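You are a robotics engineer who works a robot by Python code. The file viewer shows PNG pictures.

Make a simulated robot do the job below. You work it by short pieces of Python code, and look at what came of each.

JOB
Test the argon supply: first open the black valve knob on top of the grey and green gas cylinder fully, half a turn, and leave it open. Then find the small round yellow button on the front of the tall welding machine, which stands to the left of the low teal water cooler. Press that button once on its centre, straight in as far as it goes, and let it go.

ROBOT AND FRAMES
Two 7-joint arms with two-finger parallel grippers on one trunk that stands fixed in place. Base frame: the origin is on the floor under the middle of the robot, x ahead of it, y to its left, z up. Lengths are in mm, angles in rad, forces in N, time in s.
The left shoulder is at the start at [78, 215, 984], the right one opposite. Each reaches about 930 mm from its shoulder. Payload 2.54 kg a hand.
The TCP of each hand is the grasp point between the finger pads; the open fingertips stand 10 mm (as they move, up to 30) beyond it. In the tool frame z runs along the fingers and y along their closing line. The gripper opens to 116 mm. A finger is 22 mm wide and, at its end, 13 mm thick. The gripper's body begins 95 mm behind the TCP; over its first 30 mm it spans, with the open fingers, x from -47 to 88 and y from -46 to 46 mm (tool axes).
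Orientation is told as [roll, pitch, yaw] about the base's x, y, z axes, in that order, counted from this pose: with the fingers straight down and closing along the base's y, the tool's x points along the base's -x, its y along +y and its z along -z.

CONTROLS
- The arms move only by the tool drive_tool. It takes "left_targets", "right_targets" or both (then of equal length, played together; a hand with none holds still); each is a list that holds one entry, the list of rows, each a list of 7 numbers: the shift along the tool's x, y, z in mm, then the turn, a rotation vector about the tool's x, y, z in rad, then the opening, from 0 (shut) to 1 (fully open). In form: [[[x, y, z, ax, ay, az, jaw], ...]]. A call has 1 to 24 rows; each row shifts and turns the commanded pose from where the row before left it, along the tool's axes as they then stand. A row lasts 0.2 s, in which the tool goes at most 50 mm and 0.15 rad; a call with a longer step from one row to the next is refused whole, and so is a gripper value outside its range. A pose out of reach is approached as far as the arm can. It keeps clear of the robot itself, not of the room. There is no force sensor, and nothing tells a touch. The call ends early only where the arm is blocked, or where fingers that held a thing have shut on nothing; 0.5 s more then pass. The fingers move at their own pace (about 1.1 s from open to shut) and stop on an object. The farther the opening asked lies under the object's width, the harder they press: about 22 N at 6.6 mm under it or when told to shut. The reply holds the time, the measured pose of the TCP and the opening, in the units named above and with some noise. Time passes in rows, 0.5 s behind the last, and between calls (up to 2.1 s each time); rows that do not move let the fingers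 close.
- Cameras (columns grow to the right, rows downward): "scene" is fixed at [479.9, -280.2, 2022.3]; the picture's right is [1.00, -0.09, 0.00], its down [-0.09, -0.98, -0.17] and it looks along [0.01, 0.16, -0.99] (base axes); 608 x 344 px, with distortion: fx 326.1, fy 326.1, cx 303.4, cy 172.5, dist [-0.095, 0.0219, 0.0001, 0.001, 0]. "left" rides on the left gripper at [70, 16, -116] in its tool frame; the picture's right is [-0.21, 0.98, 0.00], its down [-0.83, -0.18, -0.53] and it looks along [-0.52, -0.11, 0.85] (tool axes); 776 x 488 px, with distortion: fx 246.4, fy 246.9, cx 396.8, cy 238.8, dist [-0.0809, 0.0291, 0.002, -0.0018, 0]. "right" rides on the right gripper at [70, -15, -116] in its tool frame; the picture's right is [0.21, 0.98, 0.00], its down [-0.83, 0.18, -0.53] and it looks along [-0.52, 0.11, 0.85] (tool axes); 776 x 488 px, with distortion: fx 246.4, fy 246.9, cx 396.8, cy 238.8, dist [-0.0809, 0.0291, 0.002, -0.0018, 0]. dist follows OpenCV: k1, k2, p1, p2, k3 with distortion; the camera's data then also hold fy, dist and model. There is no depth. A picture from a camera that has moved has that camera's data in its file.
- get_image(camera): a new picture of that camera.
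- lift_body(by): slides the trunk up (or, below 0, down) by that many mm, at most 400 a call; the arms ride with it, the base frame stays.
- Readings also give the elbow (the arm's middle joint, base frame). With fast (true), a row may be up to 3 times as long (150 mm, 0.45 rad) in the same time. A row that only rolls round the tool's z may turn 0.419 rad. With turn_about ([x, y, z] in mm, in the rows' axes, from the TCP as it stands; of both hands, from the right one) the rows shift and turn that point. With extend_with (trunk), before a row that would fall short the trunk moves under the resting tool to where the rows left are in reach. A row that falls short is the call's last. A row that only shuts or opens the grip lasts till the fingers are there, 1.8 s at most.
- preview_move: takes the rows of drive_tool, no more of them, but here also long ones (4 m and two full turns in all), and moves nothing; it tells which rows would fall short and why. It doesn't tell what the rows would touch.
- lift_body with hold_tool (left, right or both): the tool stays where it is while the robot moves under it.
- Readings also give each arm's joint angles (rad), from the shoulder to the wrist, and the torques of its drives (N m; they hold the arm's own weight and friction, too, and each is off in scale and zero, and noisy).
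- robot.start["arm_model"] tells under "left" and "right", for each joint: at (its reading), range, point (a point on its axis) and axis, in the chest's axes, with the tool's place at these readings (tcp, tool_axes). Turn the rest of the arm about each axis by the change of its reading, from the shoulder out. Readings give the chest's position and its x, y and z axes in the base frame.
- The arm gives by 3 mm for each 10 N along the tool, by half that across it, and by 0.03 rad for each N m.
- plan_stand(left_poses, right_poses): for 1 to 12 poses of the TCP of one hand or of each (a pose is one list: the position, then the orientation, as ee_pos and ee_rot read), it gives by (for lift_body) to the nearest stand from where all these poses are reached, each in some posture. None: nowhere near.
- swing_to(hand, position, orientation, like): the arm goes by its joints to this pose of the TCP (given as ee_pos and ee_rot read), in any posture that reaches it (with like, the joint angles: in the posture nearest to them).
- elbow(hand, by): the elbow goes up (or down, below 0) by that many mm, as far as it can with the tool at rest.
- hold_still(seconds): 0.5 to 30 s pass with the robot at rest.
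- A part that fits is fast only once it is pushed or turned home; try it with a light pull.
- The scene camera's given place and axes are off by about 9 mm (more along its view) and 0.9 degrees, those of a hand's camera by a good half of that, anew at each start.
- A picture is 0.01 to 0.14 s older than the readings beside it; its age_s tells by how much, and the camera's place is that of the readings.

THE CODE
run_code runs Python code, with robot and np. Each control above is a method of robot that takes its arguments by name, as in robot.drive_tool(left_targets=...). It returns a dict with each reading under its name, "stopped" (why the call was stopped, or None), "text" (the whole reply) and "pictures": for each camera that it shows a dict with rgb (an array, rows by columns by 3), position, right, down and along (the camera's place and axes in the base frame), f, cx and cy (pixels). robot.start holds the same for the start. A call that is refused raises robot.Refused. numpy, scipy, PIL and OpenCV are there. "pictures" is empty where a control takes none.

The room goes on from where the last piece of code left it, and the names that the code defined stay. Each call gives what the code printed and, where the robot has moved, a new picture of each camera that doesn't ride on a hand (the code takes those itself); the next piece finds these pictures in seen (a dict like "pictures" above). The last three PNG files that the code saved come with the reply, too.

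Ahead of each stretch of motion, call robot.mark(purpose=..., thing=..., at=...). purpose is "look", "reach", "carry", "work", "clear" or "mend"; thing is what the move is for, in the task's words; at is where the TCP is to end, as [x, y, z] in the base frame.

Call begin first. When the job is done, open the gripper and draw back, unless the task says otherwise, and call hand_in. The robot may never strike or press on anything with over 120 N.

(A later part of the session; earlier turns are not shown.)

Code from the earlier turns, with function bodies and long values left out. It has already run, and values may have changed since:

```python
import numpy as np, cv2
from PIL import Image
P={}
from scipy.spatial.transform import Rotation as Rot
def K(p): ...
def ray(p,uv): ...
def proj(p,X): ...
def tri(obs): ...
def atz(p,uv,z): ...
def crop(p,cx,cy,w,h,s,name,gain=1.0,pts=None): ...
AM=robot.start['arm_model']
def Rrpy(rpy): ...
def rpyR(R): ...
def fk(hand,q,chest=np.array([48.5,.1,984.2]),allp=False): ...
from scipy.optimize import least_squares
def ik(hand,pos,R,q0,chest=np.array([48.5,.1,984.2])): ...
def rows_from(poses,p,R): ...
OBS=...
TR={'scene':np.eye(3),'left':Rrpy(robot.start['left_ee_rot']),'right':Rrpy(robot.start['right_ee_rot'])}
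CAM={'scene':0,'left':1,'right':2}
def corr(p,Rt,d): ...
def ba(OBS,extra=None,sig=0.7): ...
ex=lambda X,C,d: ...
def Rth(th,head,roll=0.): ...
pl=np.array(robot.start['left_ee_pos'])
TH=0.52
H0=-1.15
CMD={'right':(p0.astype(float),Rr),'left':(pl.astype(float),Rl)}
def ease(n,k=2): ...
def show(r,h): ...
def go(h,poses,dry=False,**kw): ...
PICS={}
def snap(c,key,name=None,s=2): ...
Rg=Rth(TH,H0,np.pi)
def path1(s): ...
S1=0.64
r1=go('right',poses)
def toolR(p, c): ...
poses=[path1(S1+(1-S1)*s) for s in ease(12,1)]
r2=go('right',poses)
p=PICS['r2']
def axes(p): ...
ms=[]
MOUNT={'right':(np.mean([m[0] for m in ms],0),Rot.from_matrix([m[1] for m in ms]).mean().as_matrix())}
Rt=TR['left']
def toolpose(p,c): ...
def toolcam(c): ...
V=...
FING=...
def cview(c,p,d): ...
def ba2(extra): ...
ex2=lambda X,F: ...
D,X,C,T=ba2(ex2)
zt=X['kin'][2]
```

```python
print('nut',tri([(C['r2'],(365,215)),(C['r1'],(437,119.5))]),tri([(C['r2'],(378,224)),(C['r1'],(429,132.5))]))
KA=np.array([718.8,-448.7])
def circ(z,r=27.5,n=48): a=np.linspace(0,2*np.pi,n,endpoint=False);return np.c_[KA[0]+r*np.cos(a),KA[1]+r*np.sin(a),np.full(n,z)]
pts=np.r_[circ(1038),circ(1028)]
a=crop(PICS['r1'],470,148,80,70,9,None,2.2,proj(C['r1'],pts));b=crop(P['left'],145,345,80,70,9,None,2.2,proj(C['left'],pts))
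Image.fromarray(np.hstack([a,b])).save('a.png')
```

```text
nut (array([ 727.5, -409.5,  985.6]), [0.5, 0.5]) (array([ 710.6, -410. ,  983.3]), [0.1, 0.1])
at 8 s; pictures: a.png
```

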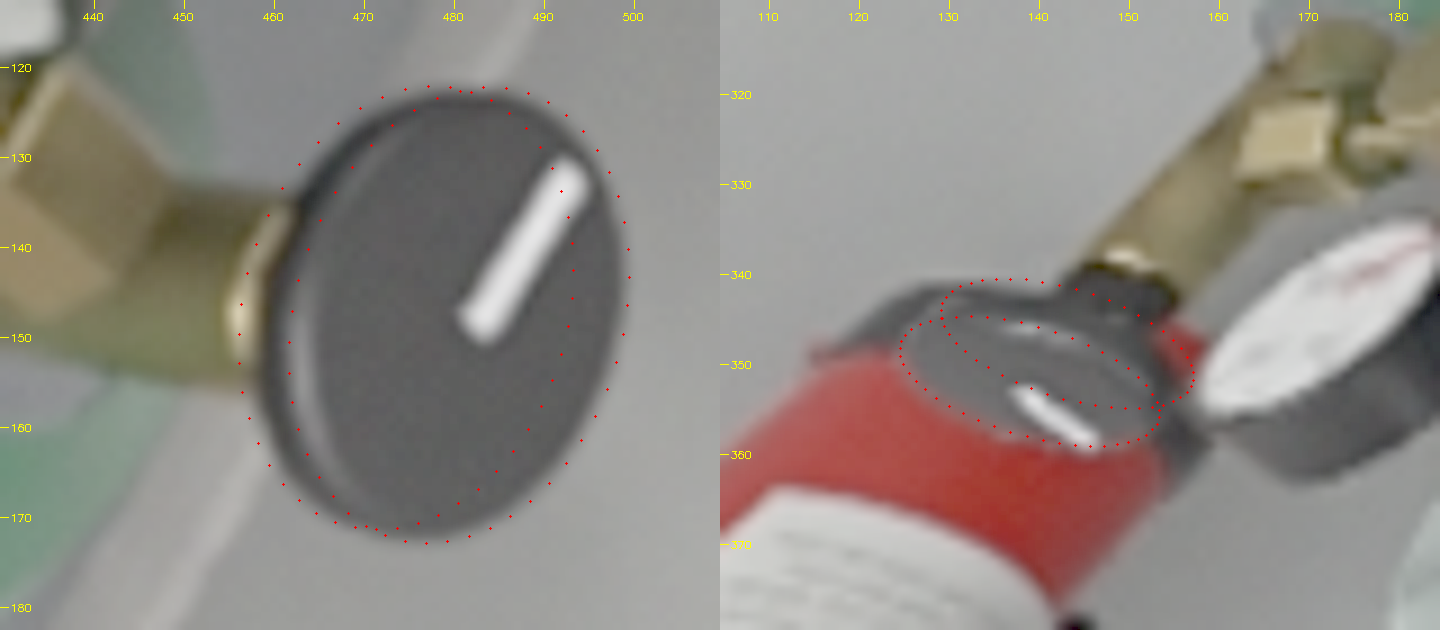

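```python
G=np.array([718.8,-448.7,1034.5]);DZ=12
def gp(h,j,back=0): R=Rth(TH,h,np.pi);return (G-(DZ+back)*R[:,2],R,j)
a=CMD['right'][0];b=gp(H0,0)[0]
poses=[(a+(b-a)*s,Rg,0.67) for s in ease(6,2)]+[gp(H0,0.3)]
go('right',poses+[gp(H0+1.65*s,0.3) for s in ease(13,1)],dry=True)
robot.mark(purpose='reach',thing='black valve knob on the gas cylinder',at=[float(v) for v in b])
r3=go('right',poses)
if r3:
    p=snap('right','r3','a.png');crop(p,395,235,220,160,5,'b.png',1.6,proj(cview('right',p,D),circ(1038)))
```

```text
rows 20 max step 21.2 0.138
every row is in reach
rows 7 max step 21.2 0.0
every row is in reach
t 10.0 stopped None
  right ee_pos [717.3, -444.7, 1043.9]
  right ee_rot [0.003, 0.514, 1.986]
  right grip_width 55.1
  right joint angles [2.196, 0.478, -2.196, 0.709, -1.484, 1.632, 1.203]
  right joint torques [19.31, -4.18, 4.89, -3.8, -0.74, -1.08, 0.08]
  right elbow [341.3, -359.6, 1161.8]
  cmd [ 716.4 -443.3 1044.9] [0.    0.52  1.992] chest [48.2, 0.1, 984.1]
at 10 s; pictures: scene, a.png, b.png
```

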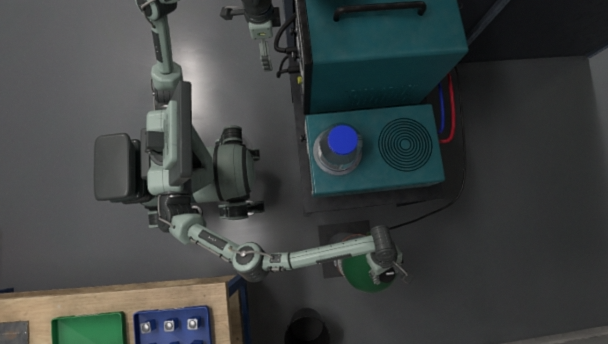

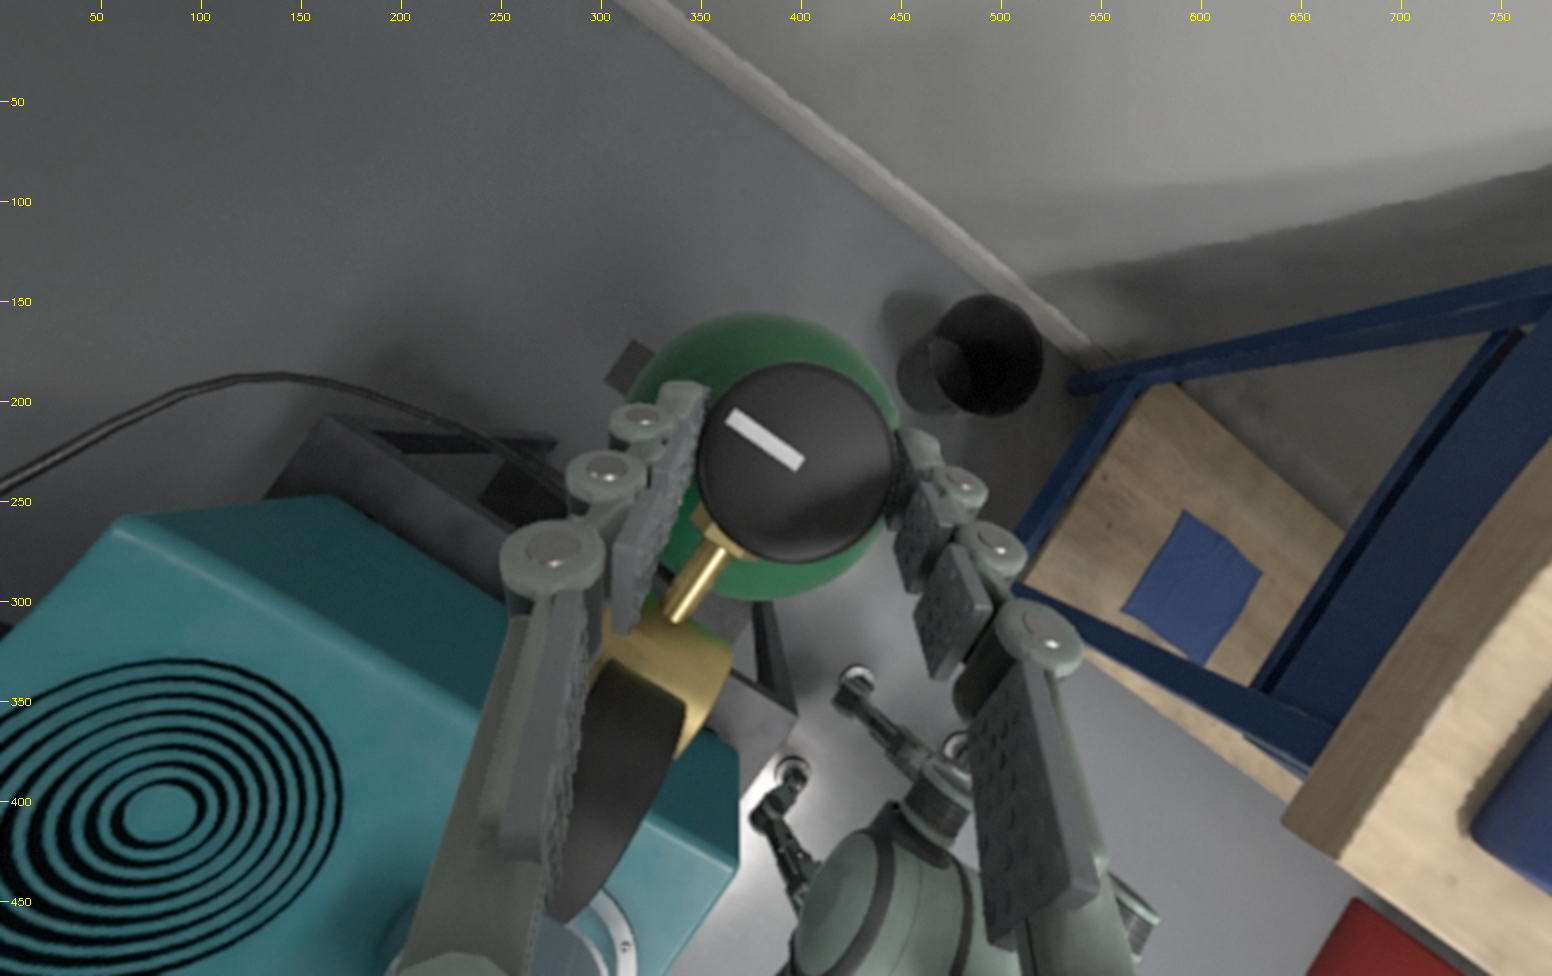

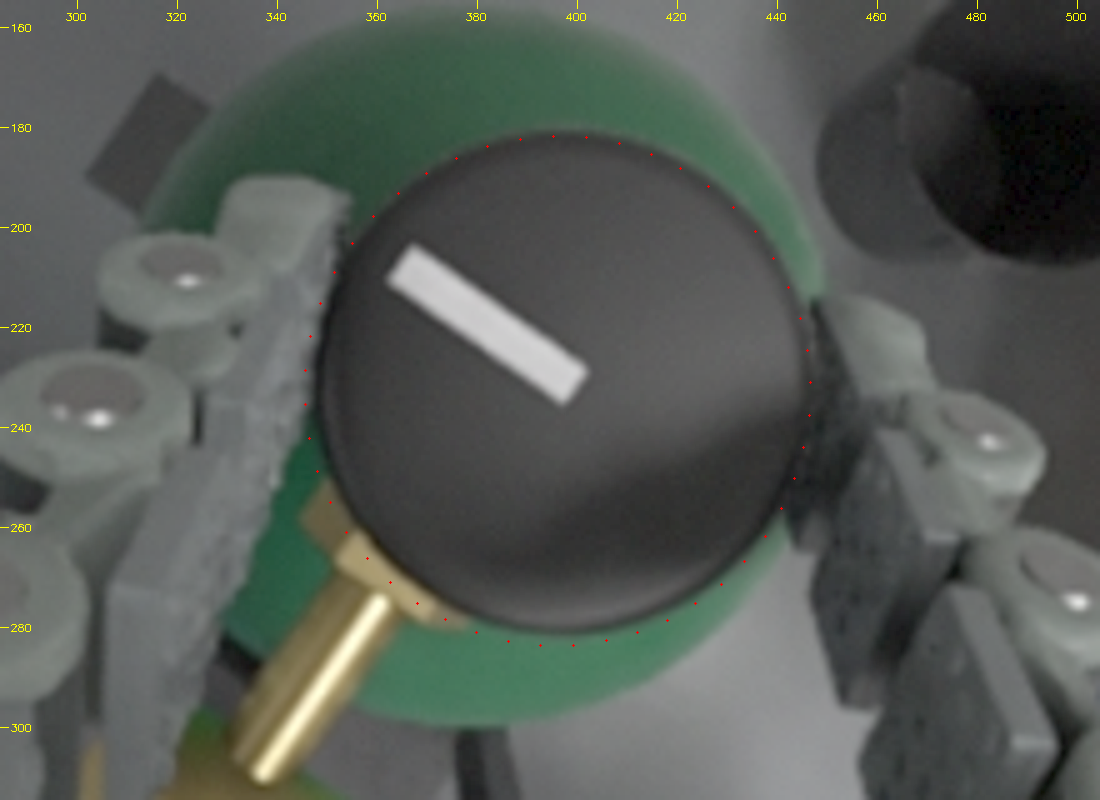

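```python
def markang(p,c='right'):
    pc=cview(c,p,D);xs=np.arange(-30,30.01,.25);XX,YY=np.meshgrid(xs,xs)
    uv=proj(pc,np.c_[XX.ravel()+KA[0],YY.ravel()+KA[1],np.full(XX.size,1040.4)]).reshape(*XX.shape,2).astype(np.float32)
    im=cv2.remap(p['rgb'],uv[...,0],uv[...,1],cv2.INTER_LINEAR).min(2).astype(float)
    ins=np.hypot(XX,YY)<25.5;thr=(np.median(im[ins])+np.percentile(im[ins],99))/2
    n,lab,st,_=cv2.connectedComponentsWithStats(((im>thr)&ins).astype(np.uint8));m=lab==1+np.argmax(st[1:,4])
    W=np.c_[XX[m],YY[m]];c0=W.mean(0);v=np.linalg.svd(W-c0,full_matrices=False)[2][0];v*=np.sign(v@c0)
    return round(float(np.degrees(np.arctan2(v[1],v[0]))),1),c0.round(1),m.sum()/16
print('mark before',[markang(PICS[k]) for k in('r1','r2','r3')])
A1=1.62
robot.mark(purpose='work',thing='black valve knob on the gas cylinder',at=[float(v) for v in gp(H0+A1,0)[0]])
r4=go('right',[gp(H0+A1*s,0.3) for s in ease(15,2)])
if r4:
    p=snap('right','r4','a.png');crop(p,395,235,220,160,5,'b.png',1.6,proj(cview('right',p,D),circ(1038)));print('mark',markang(p))
```

```text
mark before [(-0.7, array([10.6, -0.1]), np.float64(119.375)), (-0.0, array([11.1, -0.3]), np.float64(104.8125)), (0.0, array([10.6, -1.1]), np.float64(99.0))]
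rows 15 max step 0.7 0.125
every row is in reach
t 13.3 stopped None
  right ee_pos [713.4, -452.4, 1045.5]
  right ee_rot [0.003, 0.522, -2.678]
  right grip_width 55.1
  right joint angles [2.131, 0.801, -1.826, 0.724, -1.166, 1.508, -0.517]
  right joint torques [17.68, -8.74, 7.97, 0.38, 1.46, -0.99, -0.27]
  right elbow [299.9, -452.4, 1116.5]
  cmd [ 713.5 -451.4 1044.9] [ 0.     0.52  -2.672] chest [48.5, -0.3, 984.1]
mark (92.3, array([-1.1,  9.5]), np.float64(96.5625))
at 13 s; pictures: scene, a.png, b.png
```

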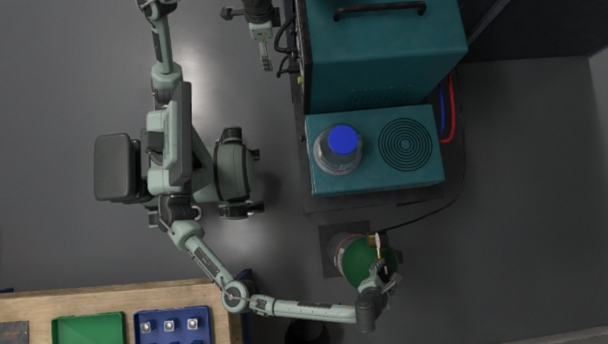

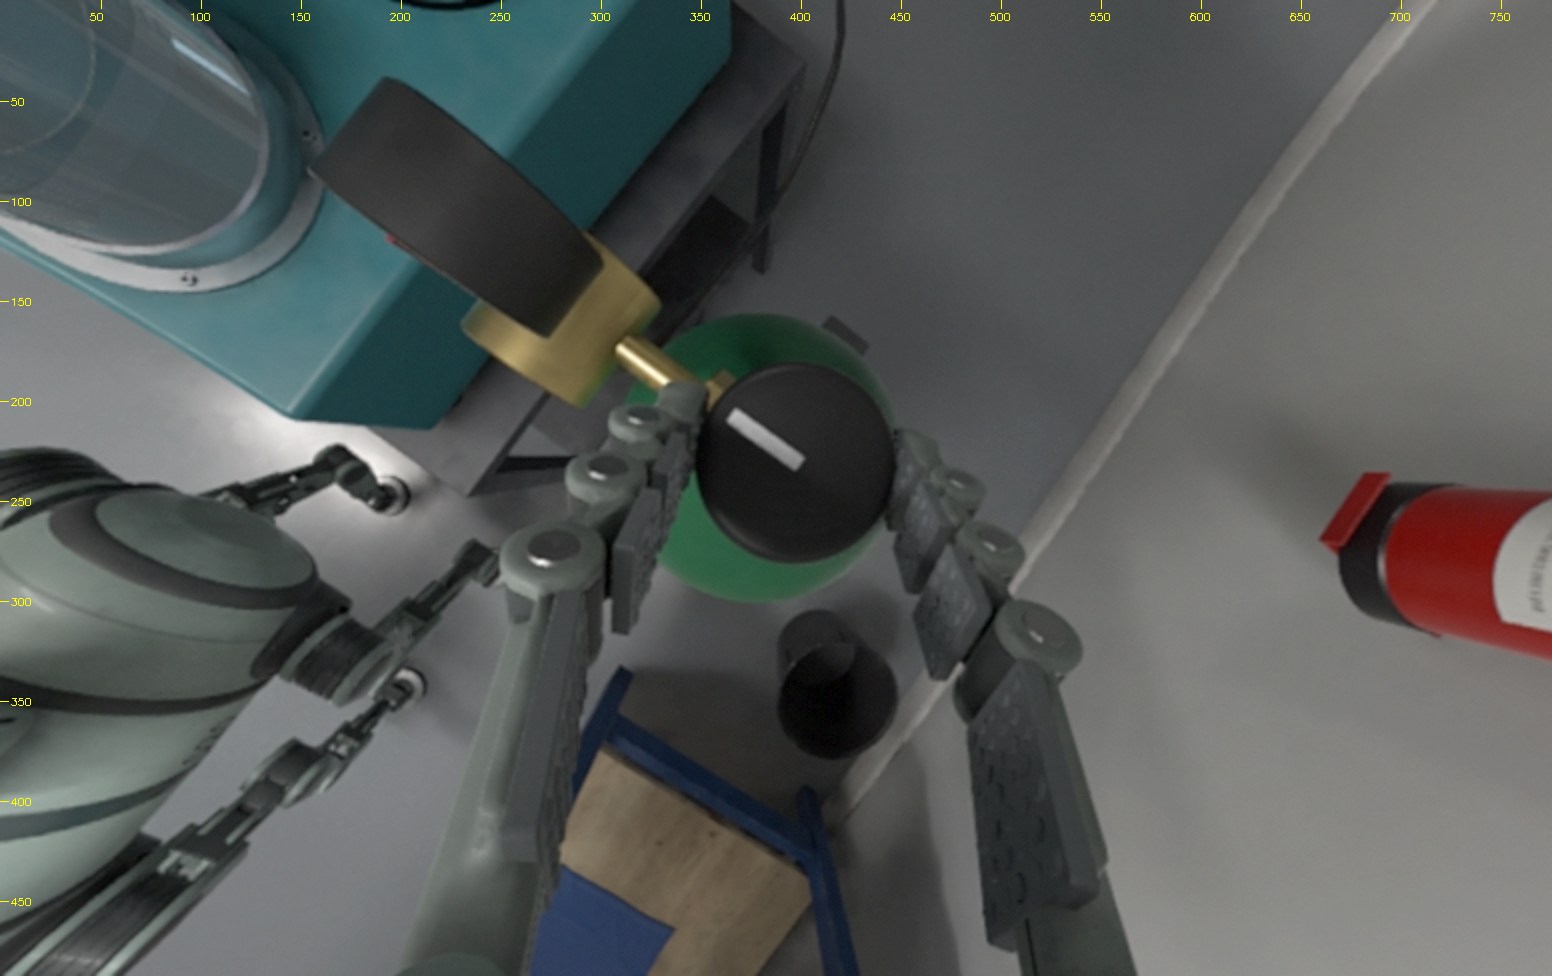

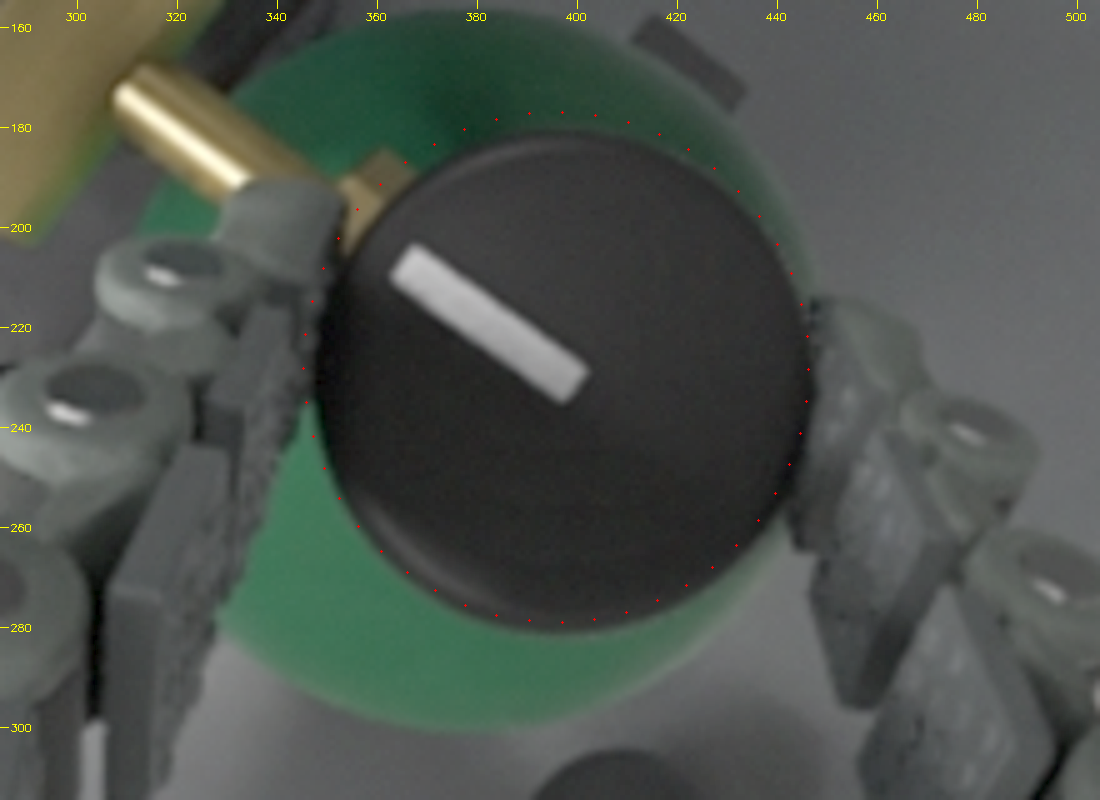

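```python
G=np.array([718.9,-449.4,1034.5]);A2=1.55;H1=H0+A1
robot.mark(purpose='reach',thing='black valve knob on the gas cylinder (new grip for the second quarter turn)',at=[float(v) for v in gp(H1-A2,0)[0]])
poses=[(*CMD['right'],0.63)]+[gp(H1-A2*s,0.63) for s in ease(12,1)]+[gp(H1-A2,0.3)]
r5=go('right',poses)
if r5:
    p=snap('right','r5');m=markang(p);print('mark',m)
    if r5['stopped'] is None and abs(r5['right_grip_width']-55)<2.5 and abs(m[0]-92.3)<2:
        robot.mark(purpose='work',thing='black valve knob on the gas cylinder',at=[float(v) for v in gp(H1,0)[0]])
        r6=go('right',[gp(H1-A2+A2*s,0.3) for s in ease(16,3)])
        p=snap('right','r6');print('mark',markang(p))
    crop(p,388,244,776,488,2,'a.png',1.3);crop(p,395,235,220,160,5,'b.png',1.6)
    pL=snap('left','l1');crop(pL,165,335,110,80,9,'c.png',1.6)
```

```text
rows 14 max step 0.8 0.141
every row is in reach
t 17.9 stopped None
  right ee_pos [716.1, -443.4, 1046.4]
  right ee_rot [-0.012, 0.52, 2.059]
  right grip_width 54.6
  right joint angles [2.222, 0.527, -2.173, 0.791, -1.503, 1.6, 1.175]
  right joint torques [17.11, -2.62, 3.72, -5.02, -0.63, 1.08, -0.09]
  right elbow [330.3, -376.1, 1162.0]
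  cmd [ 716.1 -444.1 1044.9] [0.    0.52  2.062] chest [48.7, 0.3, 983.9]
mark (92.4, array([-1. , 10.8]), np.float64(94.4375))
rows 16 max step 0.7 0.119
every row is in reach
t 21.4 stopped None
  right ee_pos [713.7, -452.4, 1045.7]
  right ee_rot [-0.001, 0.525, -2.688]
  right grip_width 54.6
  right joint angles [2.138, 0.801, -1.843, 0.719, -1.15, 1.504, -0.515]
  right joint torques [16.24, -5.2, 5.51, 0.07, 0.36, 0.23, -0.28]
  right elbow [296.1, -450.9, 1115.1]
  cmd [ 713.6 -452.1 1044.9] [ 0.     0.52  -2.672] chest [48.6, 0.2, 984.2]
mark (-179.8, array([-12.2,  -2.9]), np.float64(99.6875))
at 21 s; pictures: scene, a.png, b.png, c.png
```

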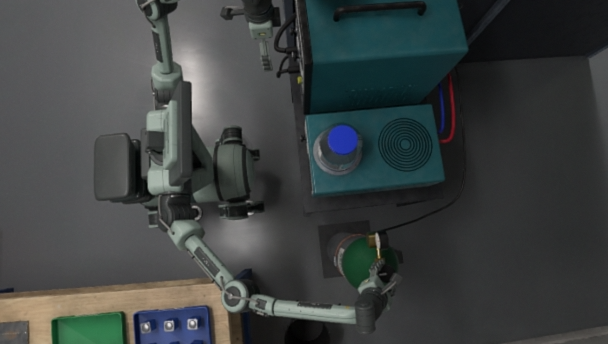

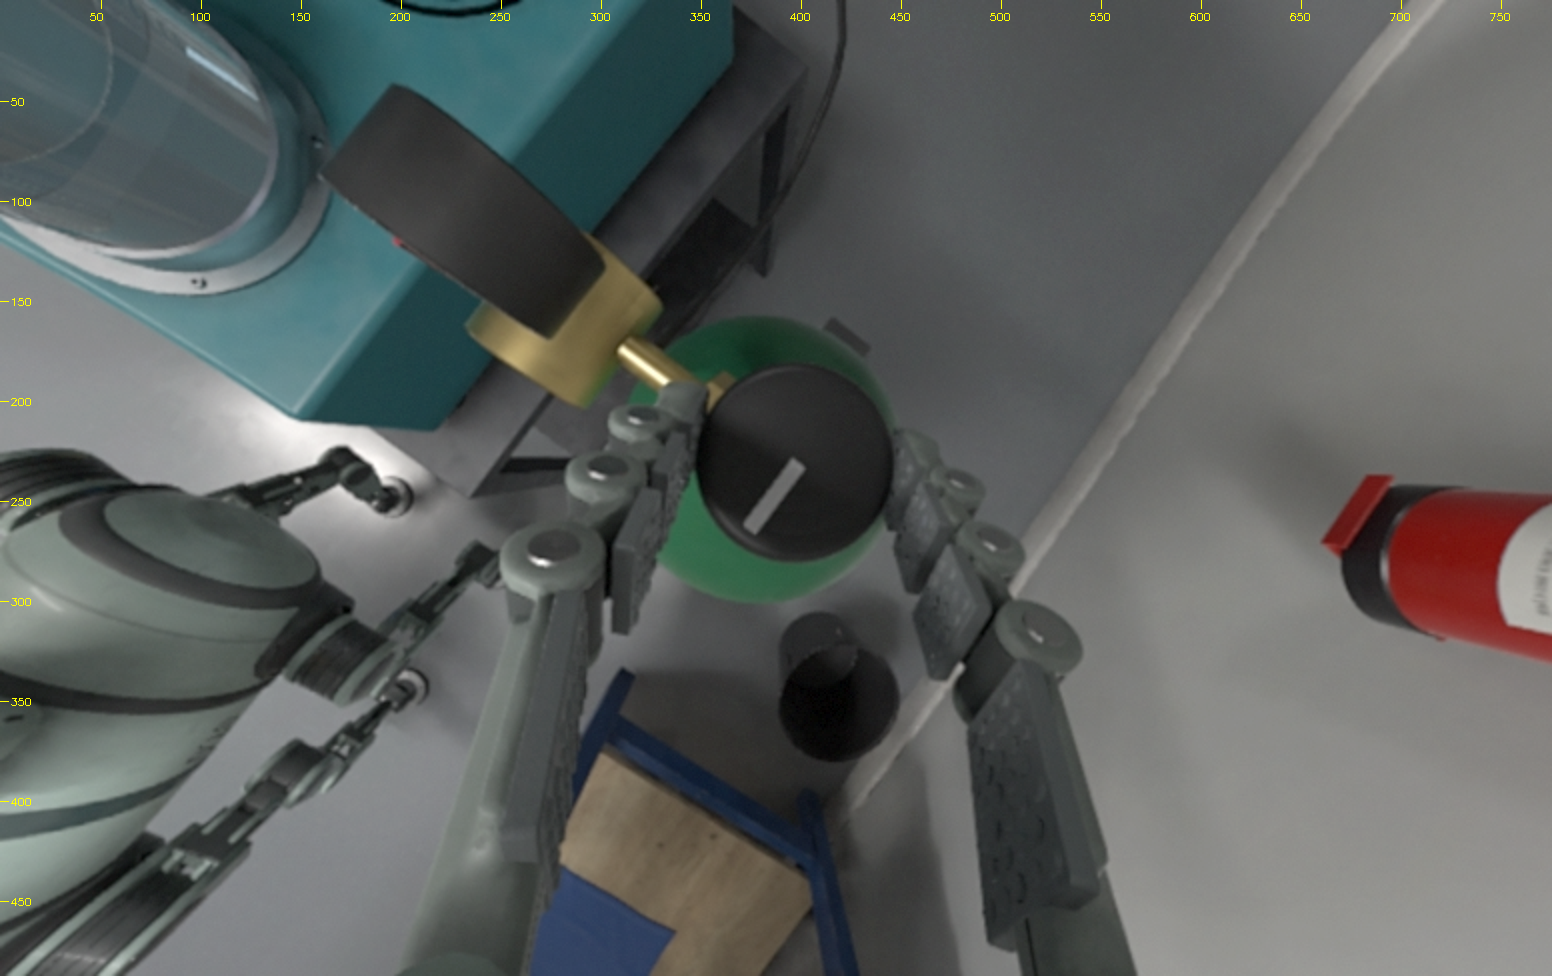

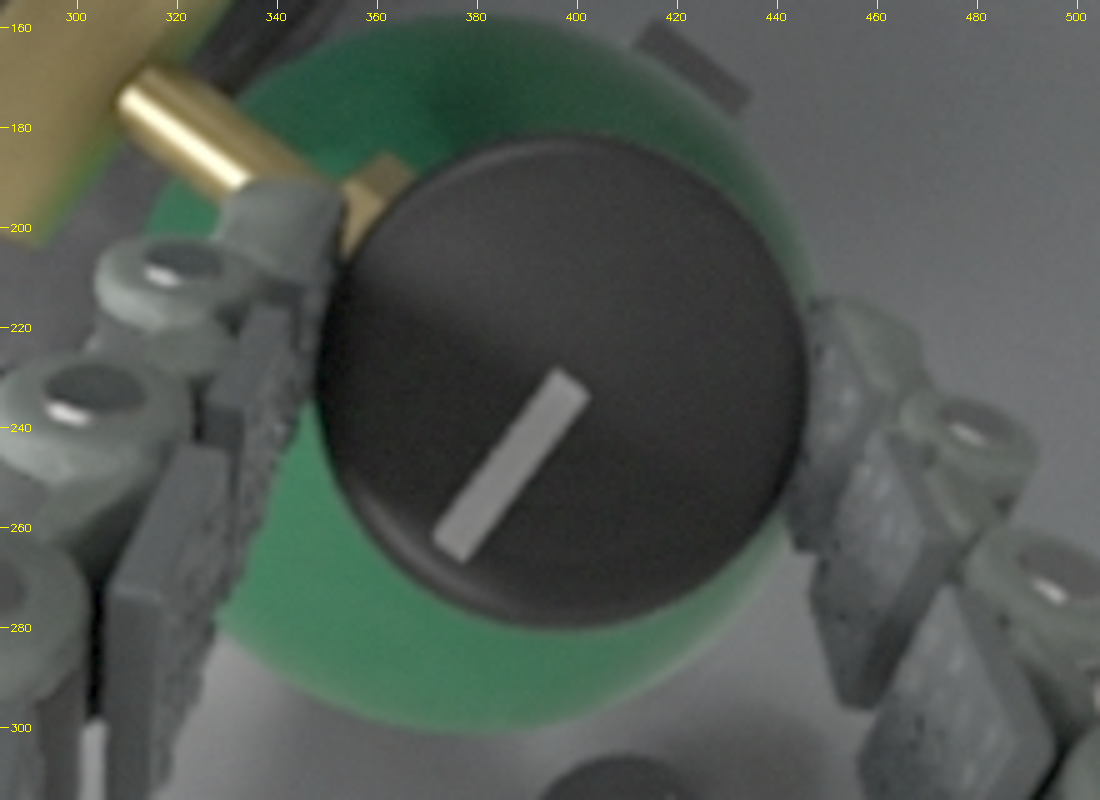

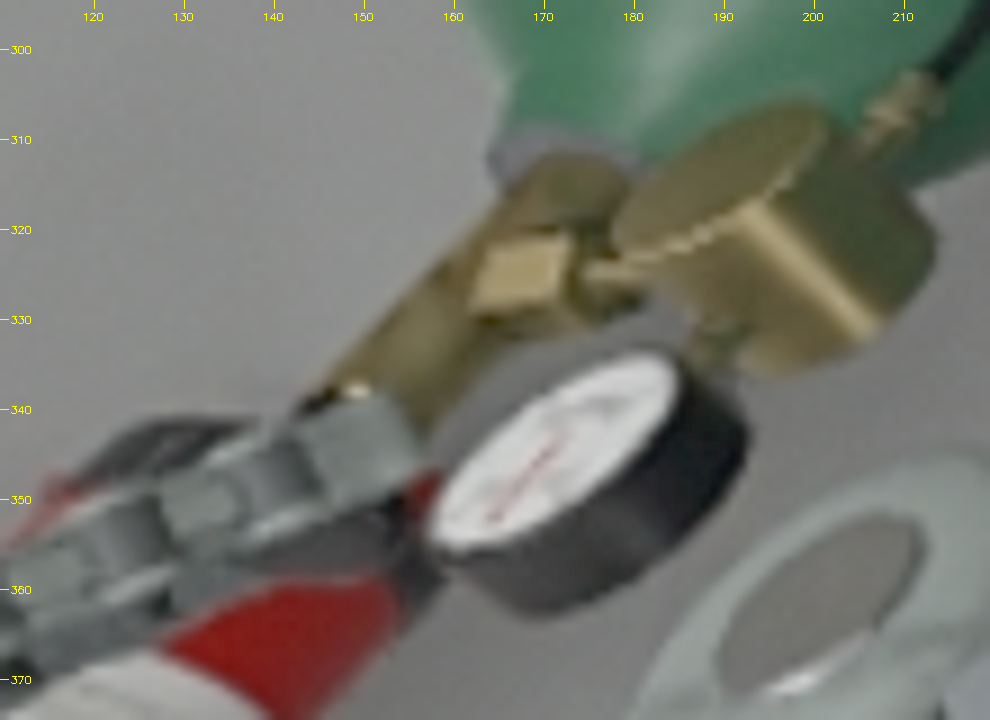

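```python
B=np.array([524,253,902.])
for h in ['left','right']:
    print(h)
    for th in [1.8,1.57,1.4,1.25,1.1,0.95,0.8]:
        o=[]
        for hd in [-0.7,-0.5,-0.3,0,0.15,0.3,0.5,0.7]:
            R=Rth(th,hd,np.pi);pre=B-30*R[:,2]-[35,0,0]
            o.append(robot.plan_stand(**{h+'_poses':[[*map(float,pp),*map(float,rpyR(R))] for pp in (pre,pre+[45,0,0])]})['text'][4:].rjust(7))
        print(th,*o)
```

```text
left
1.8     0.0     0.0    None    None    None    None    None     0.0
1.57     0.0     0.0    None    None    None    None    None     0.0
1.4     0.0  -100.0  -200.0    None    None    None  -200.0     0.0
1.25     0.0  -100.0  -200.0  -200.0  -200.0  -200.0  -200.0     0.0
1.1     0.0     0.0  -100.0  -200.0  -200.0  -200.0  -100.0     0.0
0.95     0.0     0.0  -100.0  -100.0  -100.0  -100.0  -100.0     0.0
0.8     0.0     0.0     0.0  -100.0  -100.0     0.0     0.0     0.0
right
1.8    None    None    None     0.0     0.0     0.0     0.0     0.0
1.57    None    None    None     0.0     0.0     0.0     0.0     0.0
1.4    None    None    None  -200.0     0.0     0.0     0.0     0.0
1.25    None    None    None  -100.0     0.0     0.0     0.0     0.0
1.1    None    None    None     0.0     0.0     0.0     0.0     0.0
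0.95    None    None    None     0.0     0.0     0.0     0.0     0.0
0.8    None    None    None     0.0     0.0     0.0     0.0     0.0
at 21 s; pictures: scene
```

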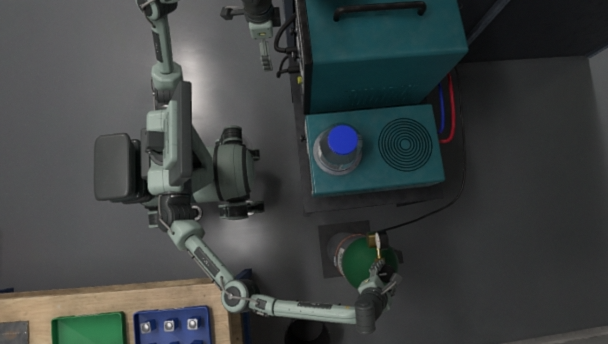

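```python
from scipy.interpolate import PchipInterpolator
g0=CMD['right'][0];zt=CMD['right'][1][:,2]
def mkpath(HB,THB,hm=0.55):
    Rb=Rth(THB,HB,np.pi);preB=B-30*Rb[:,2]-[35,0,0]
    W=np.array([[*(g0-60*zt),TH,H1],[585,-400,1110,0.72,H1+0.02],[505,-200,1060,1.0,hm],[465,30,975,1.3,hm-.1],[*(preB-[4,70,-18]),THB-0.07,HB+0.14],[*preB,THB,HB]])
    t=np.r_[0,np.cumsum(np.linalg.norm(np.diff(W[:,:3],axis=0),axis=1))];f=PchipInterpolator(t/t[-1],W)
    return (lambda s:(f(s)[:3],Rth(f(s)[3],f(s)[4],np.pi))),Rb,preB,t[-1]
for HB,THB in [(0,1.571),(0.08,1.571),(0.15,1.571),(0.25,1.571),(0.15,1.45),(0.05,1.65)]:
    f,Rb,preB,L=mkpath(HB,THB)
    poses=[(*f(s),0.6) for s in np.linspace(0,1,21)]+[(preB+[45,0,0],Rb,0.6)]
    print(HB,THB,L);go('right',poses,dry=True)
    q=np.array(r6['right_joint angles'])
    for i,(pp,RR,_) in enumerate(poses):
        q,e=ik('right',pp,RR,q)
        if i in(10,20,21):print('    ',q.round(2),round(e,1),fk('right',q,allp=True)[2][3].round())
```

```text
0 1.571 826.8359781443924
rows 22 max step 60.0 0.106
right hand would fall short: row 13, 14, 15, 16, 17, 18, 19, 20, 21, 22 (row 13: joint 4 at its end (1 is at the shoulder); short by 20.0 mm and 0.035 rad; another posture of the arm reaches the last pose; with extend_with the robot looks for a place from which the rows are in reach)
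     [ 2.37  1.26 -1.78  2.4  -1.71  0.92  0.83] 0.0 [ 169. -542. 1072.]
     [ 1.71 -0.4  -1.83  1.74 -2.86  2.01  1.96] 30.6 [ 391.  -60. 1023.]
     [ 1.71 -0.4  -1.86  1.65 -2.86  1.95  1.96] 13.8 [ 391.  -60. 1023.]
0.08 1.571 824.5803276023155
rows 22 max step 60.0 0.092
right hand would fall short: row 13, 14, 15, 16, 17, 18, 19, 20, 21 (row 13: joint 4 at its end (1 is at the shoulder); short by 19.0 mm and 0.035 rad; another posture of the arm reaches the last pose; with extend_with the robot looks for a place from which the rows are in reach)
     [ 2.37  1.26 -1.78  2.4  -1.71  0.92  0.82] 0.0 [ 169. -542. 1072.]
     [ 1.73 -0.4  -1.85  1.79 -2.86  2.01  1.98] 15.1 [ 390.  -60. 1029.]
     [ 1.74 -0.4  -1.89  1.67 -2.86  1.91  1.99] 0.9 [ 390.  -61. 1032.]
0.15 1.571 822.6117406687866
rows 22 max step 60.0 0.095
right hand would fall short: row 13, 14, 15, 16, 17, 18, 19, 20 (row 13: joint 4 at its end (1 is at the shoulder); short by 19.0 mm and 0.035 rad; another posture of the arm reaches the last pose; with extend_with the robot looks for a place from which the rows are in reach)
     [ 2.38  1.26 -1.78  2.4  -1.7   0.92  0.81] 0.0 [ 168. -542. 1071.]
     [ 1.76 -0.4  -1.88  1.81 -2.86  1.97  2.02] 4.3 [ 389.  -61. 1037.]
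     [ 1.78 -0.37 -1.91  1.73 -2.86  1.85  2.03] 0.0 [ 393.  -71. 1044.]
0.25 1.571 819.8284796816483
rows 22 max step 60.0 0.103
right hand would fall short: row 13, 14, 15, 16, 17, 18, 19, 20 (row 13: joint 4 at its end (1 is at the shoulder); short by 18.0 mm and 0.035 rad; another posture of the arm reaches the last pose; with extend_with the robot looks for a place from which the rows are in reach)
     [ 2.38  1.26 -1.78  2.4  -1.7   0.92  0.81] 0.0 [ 168. -543. 1071.]
     [ 1.84 -0.38 -1.92  1.88 -2.84  1.88  2.1 ] 0.0 [ 387.  -69. 1064.]
     [ 1.85 -0.32 -1.96  1.82 -2.86  1.76  2.1 ] 0.0 [ 394.  -87. 1067.]
0.15 1.45 821.4107263806006
rows 22 max step 60.0 0.097
right hand would fall short: row 13, 14, 15, 16, 17, 18, 19 (row 13: joint 4 at its end (1 is at the shoulder); short by 24.0 mm and 0.035 rad; another posture of the arm reaches the last pose; with extend_with the robot looks for a place from which the rows are in reach)
     [ 2.37  1.27 -1.78  2.4  -1.71  0.91  0.82] 0.0 [ 167. -543. 1070.]
     [ 1.7  -0.37 -1.77  1.81 -2.84  1.96  1.91] 0.0 [ 396.  -70. 1020.]
     [ 1.7  -0.31 -1.78  1.75 -2.85  1.84  1.89] 0.0 [ 403.  -89. 1023.]
0.05 1.65 826.2465354986256
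rows 22 max step 60.0 0.109
right hand would fall short: row 13, 14, 15, 16, 17, 18, 19, 20, 21, 22 (row 13: joint 4 at its end (1 is at the shoulder); short by 18.0 mm and 0.017 rad; another posture of the arm reaches the last pose; with extend_with the robot looks for a place from which the rows are in reach)
     [ 2.37  1.26 -1.78  2.4  -1.71  0.92  0.82] 0.0 [ 169. -542. 1072.]
     [ 1.77 -0.4  -1.9   1.79 -2.86  2.01  2.03] 30.7 [ 388.  -61. 1040.]
     [ 1.78 -0.4  -1.94  1.69 -2.86  1.93  2.05] 16.8 [ 388.  -61. 1042.]
at 21 s; pictures: scene
```

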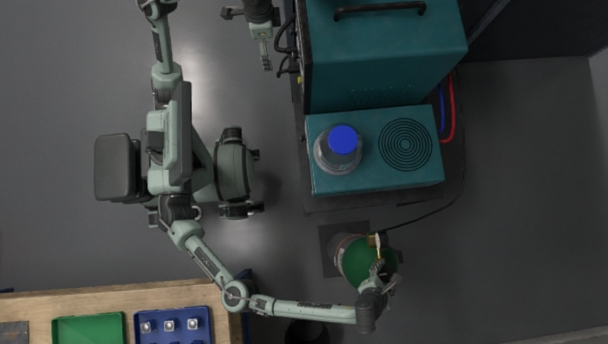

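```python
def mkpath(HB,THB,hm=0.6,roll=np.pi,gap=30):
    Rb=Rth(THB,HB,roll);preB=B-30*Rb[:,2]-[gap,0,0]
    W=np.array([[*(g0-60*zt),TH,H1,np.pi],[610,-400,1115,0.58,H1+0.02,np.pi],[535,-200,1085,0.72,hm,np.pi],[490,30,1005,1.0,hm,(np.pi+roll)/2],[*(preB-[0,65,-24]),THB-0.2,HB+0.17,roll],[*preB,THB,HB,roll]])
    t=np.r_[0,np.cumsum(np.linalg.norm(np.diff(W[:,:3],axis=0),axis=1))];f=PchipInterpolator(t/t[-1],W)
    return (lambda s:(f(s)[:3],Rth(*f(s)[3:]))),Rb,preB,t[-1]
for HB,THB in [(0,1.571),(0.08,1.571),(0.15,1.571),(0.2,1.571),(0.25,1.571),(0.15,1.5),(0.1,1.45),(0.2,1.5)]:
    f,Rb,preB,L=mkpath(HB,THB)
    poses=[(*f(s),0.6) for s in np.linspace(0,1,23)]+[(preB+[40,0,0],Rb,0.6)]
    print(HB,THB,L);go('right',poses,dry=True)
    q=np.array(r6['right_joint angles'])
    for i,(pp,RR,_) in enumerate(poses):
        q,e=ik('right',pp,RR,q)
        if i in(22,23):print('    ',q.round(2),round(e,1),fk('right',q,allp=True)[2][3].round())
rng=np.random.default_rng(0);rg=np.array(AM['right']['range']);f,Rb,preB,L=mkpath(0,1.571)
for i in range(40):
    q,e=ik('right',preB,Rb,rng.uniform(rg[:,0],rg[:,1]))
    if e<1:print(q.round(2),fk('right',q,allp=True)[2][3].round())
```

```text
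0 1.571 813.9312398289862
rows 24 max step 60.0 0.145
right hand would fall short: row 23, 24 (row 23: joint 2, 6 at its end (1 is at the shoulder); short by 23.0 mm and 0.087 rad; another posture of the arm reaches the last pose; with extend_with the robot looks for a place from which the rows are in reach)
     [ 1.71 -0.4  -1.83  1.73 -2.86  2.01  1.96] 27.9 [ 391.  -60. 1023.]
     [ 1.71 -0.4  -1.86  1.65 -2.86  1.95  1.96] 13.8 [ 391.  -60. 1023.]
0.08 1.571 811.7992124160043
rows 24 max step 60.0 0.146
right hand would fall short: row 23 (row 23: joint 2, 5, 6 at its end (1 is at the shoulder); short by 8.0 mm and 0.035 rad; another posture of the arm reaches the last pose; with extend_with the robot looks for a place from which the rows are in reach)
     [ 1.73 -0.4  -1.85  1.78 -2.86  2.    1.98] 13.3 [ 390.  -60. 1029.]
     [ 1.74 -0.4  -1.89  1.67 -2.86  1.91  1.99] 0.9 [ 390.  -61. 1032.]
0.15 1.571 809.926837752332
rows 24 max step 60.0 0.147
every row is in reach
     [ 1.76 -0.4  -1.88  1.8  -2.86  1.96  2.02] 2.5 [ 389.  -61. 1038.]
     [ 1.78 -0.37 -1.91  1.73 -2.86  1.85  2.03] 0.0 [ 393.  -71. 1044.]
0.2 1.571 808.5908152666226
rows 24 max step 60.0 0.149
every row is in reach
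     [ 1.84 -0.4  -1.92  1.84 -2.81  1.91  2.1 ] 0.0 [ 384.  -61. 1062.]
     [ 1.84 -0.35 -1.95  1.78 -2.83  1.8   2.09] 0.0 [ 390.  -76. 1064.]
0.25 1.571 807.259812197432
rows 24 max step 60.0 0.15
every row is in reach
     [ 1.94 -0.4  -1.96  1.88 -2.75  1.84  2.19] 0.0 [ 375.  -61. 1089.]
     [ 1.93 -0.36 -2.    1.82 -2.78  1.73  2.18] 0.0 [ 382.  -76. 1091.]
0.15 1.5 808.9728846874281
rows 24 max step 60.0 0.15
every row is in reach
     [ 1.81 -0.4  -1.85  1.8  -2.75  1.92  2.04] 0.0 [ 385.  -60. 1053.]
     [ 1.81 -0.35 -1.88  1.74 -2.78  1.82  2.02] 0.0 [ 392.  -76. 1055.]
0.1 1.45 809.6552008883128
rows 24 max step 60.0 0.151
every row is in reach
     [ 1.72 -0.4  -1.78  1.76 -2.78  1.97  1.94] 0.0 [ 390.  -60. 1028.]
     [ 1.73 -0.35 -1.79  1.7  -2.8   1.87  1.92] 0.0 [ 397.  -75. 1030.]
0.2 1.5 807.6328417137744
rows 24 max step 60.0 0.151
every row is in reach
     [ 1.93 -0.4  -1.9   1.85 -2.67  1.84  2.15] 0.0 [ 376.  -61. 1088.]
     [ 1.93 -0.36 -1.94  1.79 -2.7   1.74  2.13] 0.0 [ 383.  -75. 1089.]
at 21 s; pictures: scene
```

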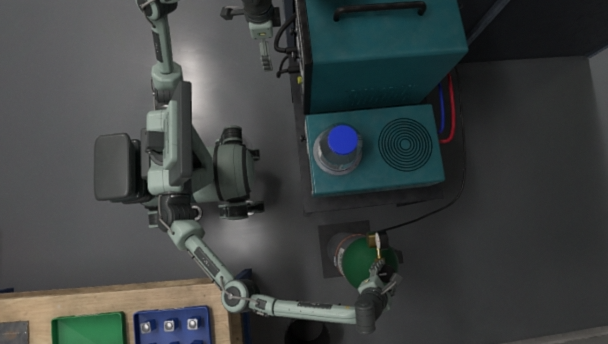

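```python
HB=0.2;f,Rb,preB,L=mkpath(HB,np.pi/2)
Rk=CMD['right'][1]
robot.mark(purpose='clear',thing='black valve knob on the gas cylinder',at=[float(v) for v in g0-60*zt])
r7=go('right',[(g0,Rk,0.66)]+[(g0-d*zt,Rk,0.66) for d in(14,36,60)])
p=snap('right','r7');m=markang(p);print('mark',m)
if r7 and r7['stopped'] is None and abs(abs(m[0])-180)<2:
    S2=0.915
    robot.mark(purpose='reach',thing='yellow button on the welding machine',at=[float(v) for v in preB])
    r8=go('right',[(*f(S2*s),0.66*float(np.clip(1-(s-0.1)/0.5,0,1))) for s in ease(20,2)])
    if r8:
        p=snap('right','r8','a.png');pc=cview('right',p,D)
        for n in ['btn','pbr','ptr','dbr','dtr']: print(n,proj(pc,X[n]).round(1))
        u,v=proj(pc,X['btn'])[0];crop(p,u+15,v,160,140,7,'b.png',1.2)
```

```text
rows 4 max step 24.0 0.0
every row is in reach
t 23.9 stopped None
  right ee_pos [685.9, -464.7, 1098.8]
  right ee_rot [-0.001, 0.526, -2.678]
  right grip_width 76.2
  right joint angles [2.222, 0.778, -1.826, 0.641, -1.166, 1.625, -0.552]
  right joint torques [16.67, -5.97, 5.55, -0.65, 0.39, -0.61, 0.05]
  right elbow [291.4, -445.8, 1138.9]
  cmd [ 687.  -465.6 1097. ] [ 0.     0.52  -2.672] chest [48.5, 0.1, 984.2]
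mark (-179.9, array([-10.8,  -2.6]), np.float64(103.6875))
rows 20 max step 43.1 0.12
every row is in reach
t 28.4 stopped None
  right ee_pos [466.8, 183.9, 927.9]
  right ee_rot [-0.016, 1.374, -2.795]
  right grip_width 0.4
  right joint angles [2.129, -0.122, -1.897, 2.157, -2.58, 1.581, 2.196]
  right joint torques [12.32, 5.23, 7.05, -3.08, -1.17, 0.98, -0.03]
  right elbow [373.6, -153.6, 1160.3]
  cmd [464.6 182.5 925.8] [ 0.     1.372 -2.773] chest [48.5, 0.1, 983.8]
btn [[340.9 186.8]]
pbr [[371.3 250. ]]
ptr [[ 546.1 -600.3]]
dbr [[383.9  46.6]]
dtr [[ 407.  -120.8]]
at 28 s; pictures: scene, a.png, b.png
```

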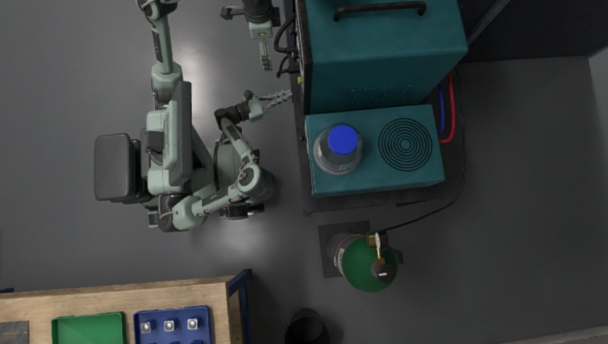

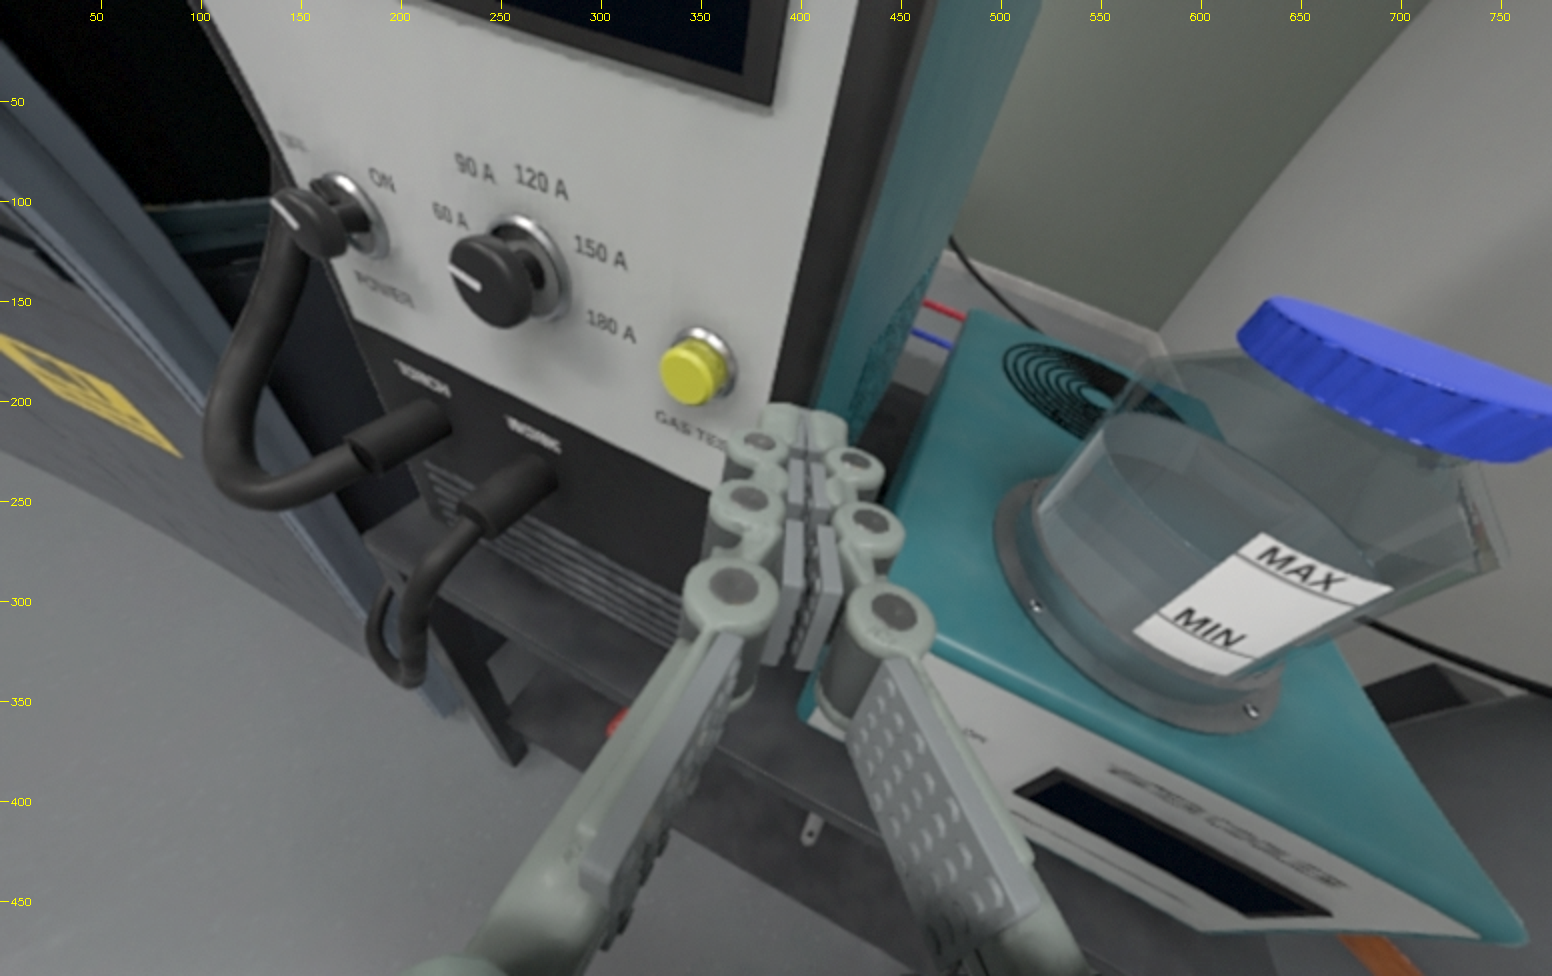

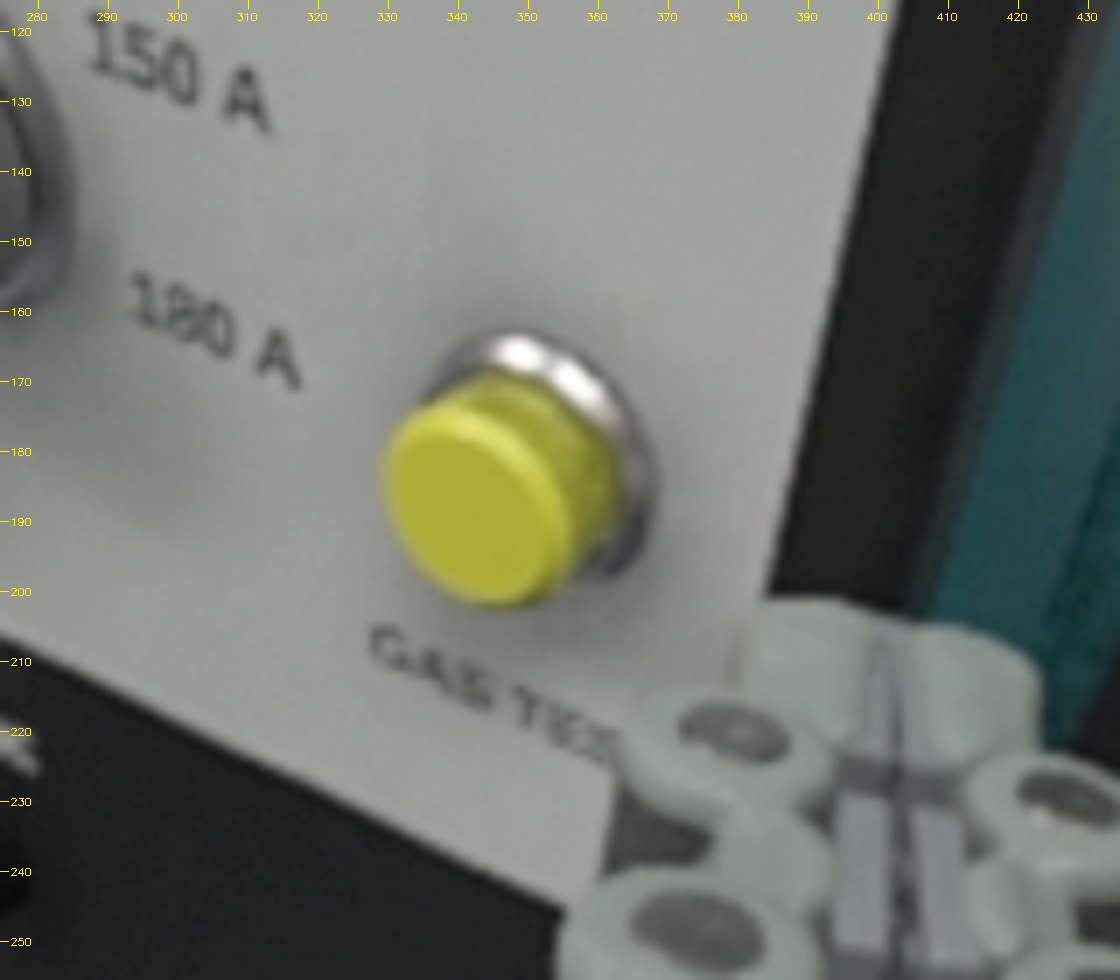

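```python
def snapavg(c,key,n=5):
    ps=[robot.get_image(camera=c)['pictures'][c] for i in range(n)];q=dict(ps[-1])
    q['rgb']=np.mean([x['rgb'] for x in ps],0).round().astype(np.uint8)
    for k in('position','right','down','along'):q[k]=np.mean([x[k] for x in ps],0)
    print('spread',np.std([x['position'] for x in ps],0).round(2));PICS[key]=q;return q
p=snapavg('right','r8b');print(toolpose(p,'right')[0],toolpose(PICS['r8'],'right')[0],CMD['right'][0])
a=crop(p,380,45,50,50,10,None,1.3);b=crop(p,348,185,50,50,10,None,1.0);c_=crop(p,545,198,50,50,10,None,1.5)
Image.fromarray(np.hstack([a,b,c_])).save('a.png')
crop(p,405,260,140,140,7,'b.png',1.2)
a=crop(PICS['l1'],434,184,30,30,16,None,1.0);b=crop(P['right'],594,236,30,30,16,None,1.0);c_=crop(P['scene'],299,79,30,30,16,None,1.3)
Image.fromarray(np.hstack([a,b,c_])).save('c.png')
```

```text
spread [0. 0. 0.]
[465.73112086 183.82587327 926.77920904] [465.73112086 183.82587327 926.77920904] [464.59800266 182.54971836 925.78423532]
at 28 s; pictures: a.png, b.png, c.png
```

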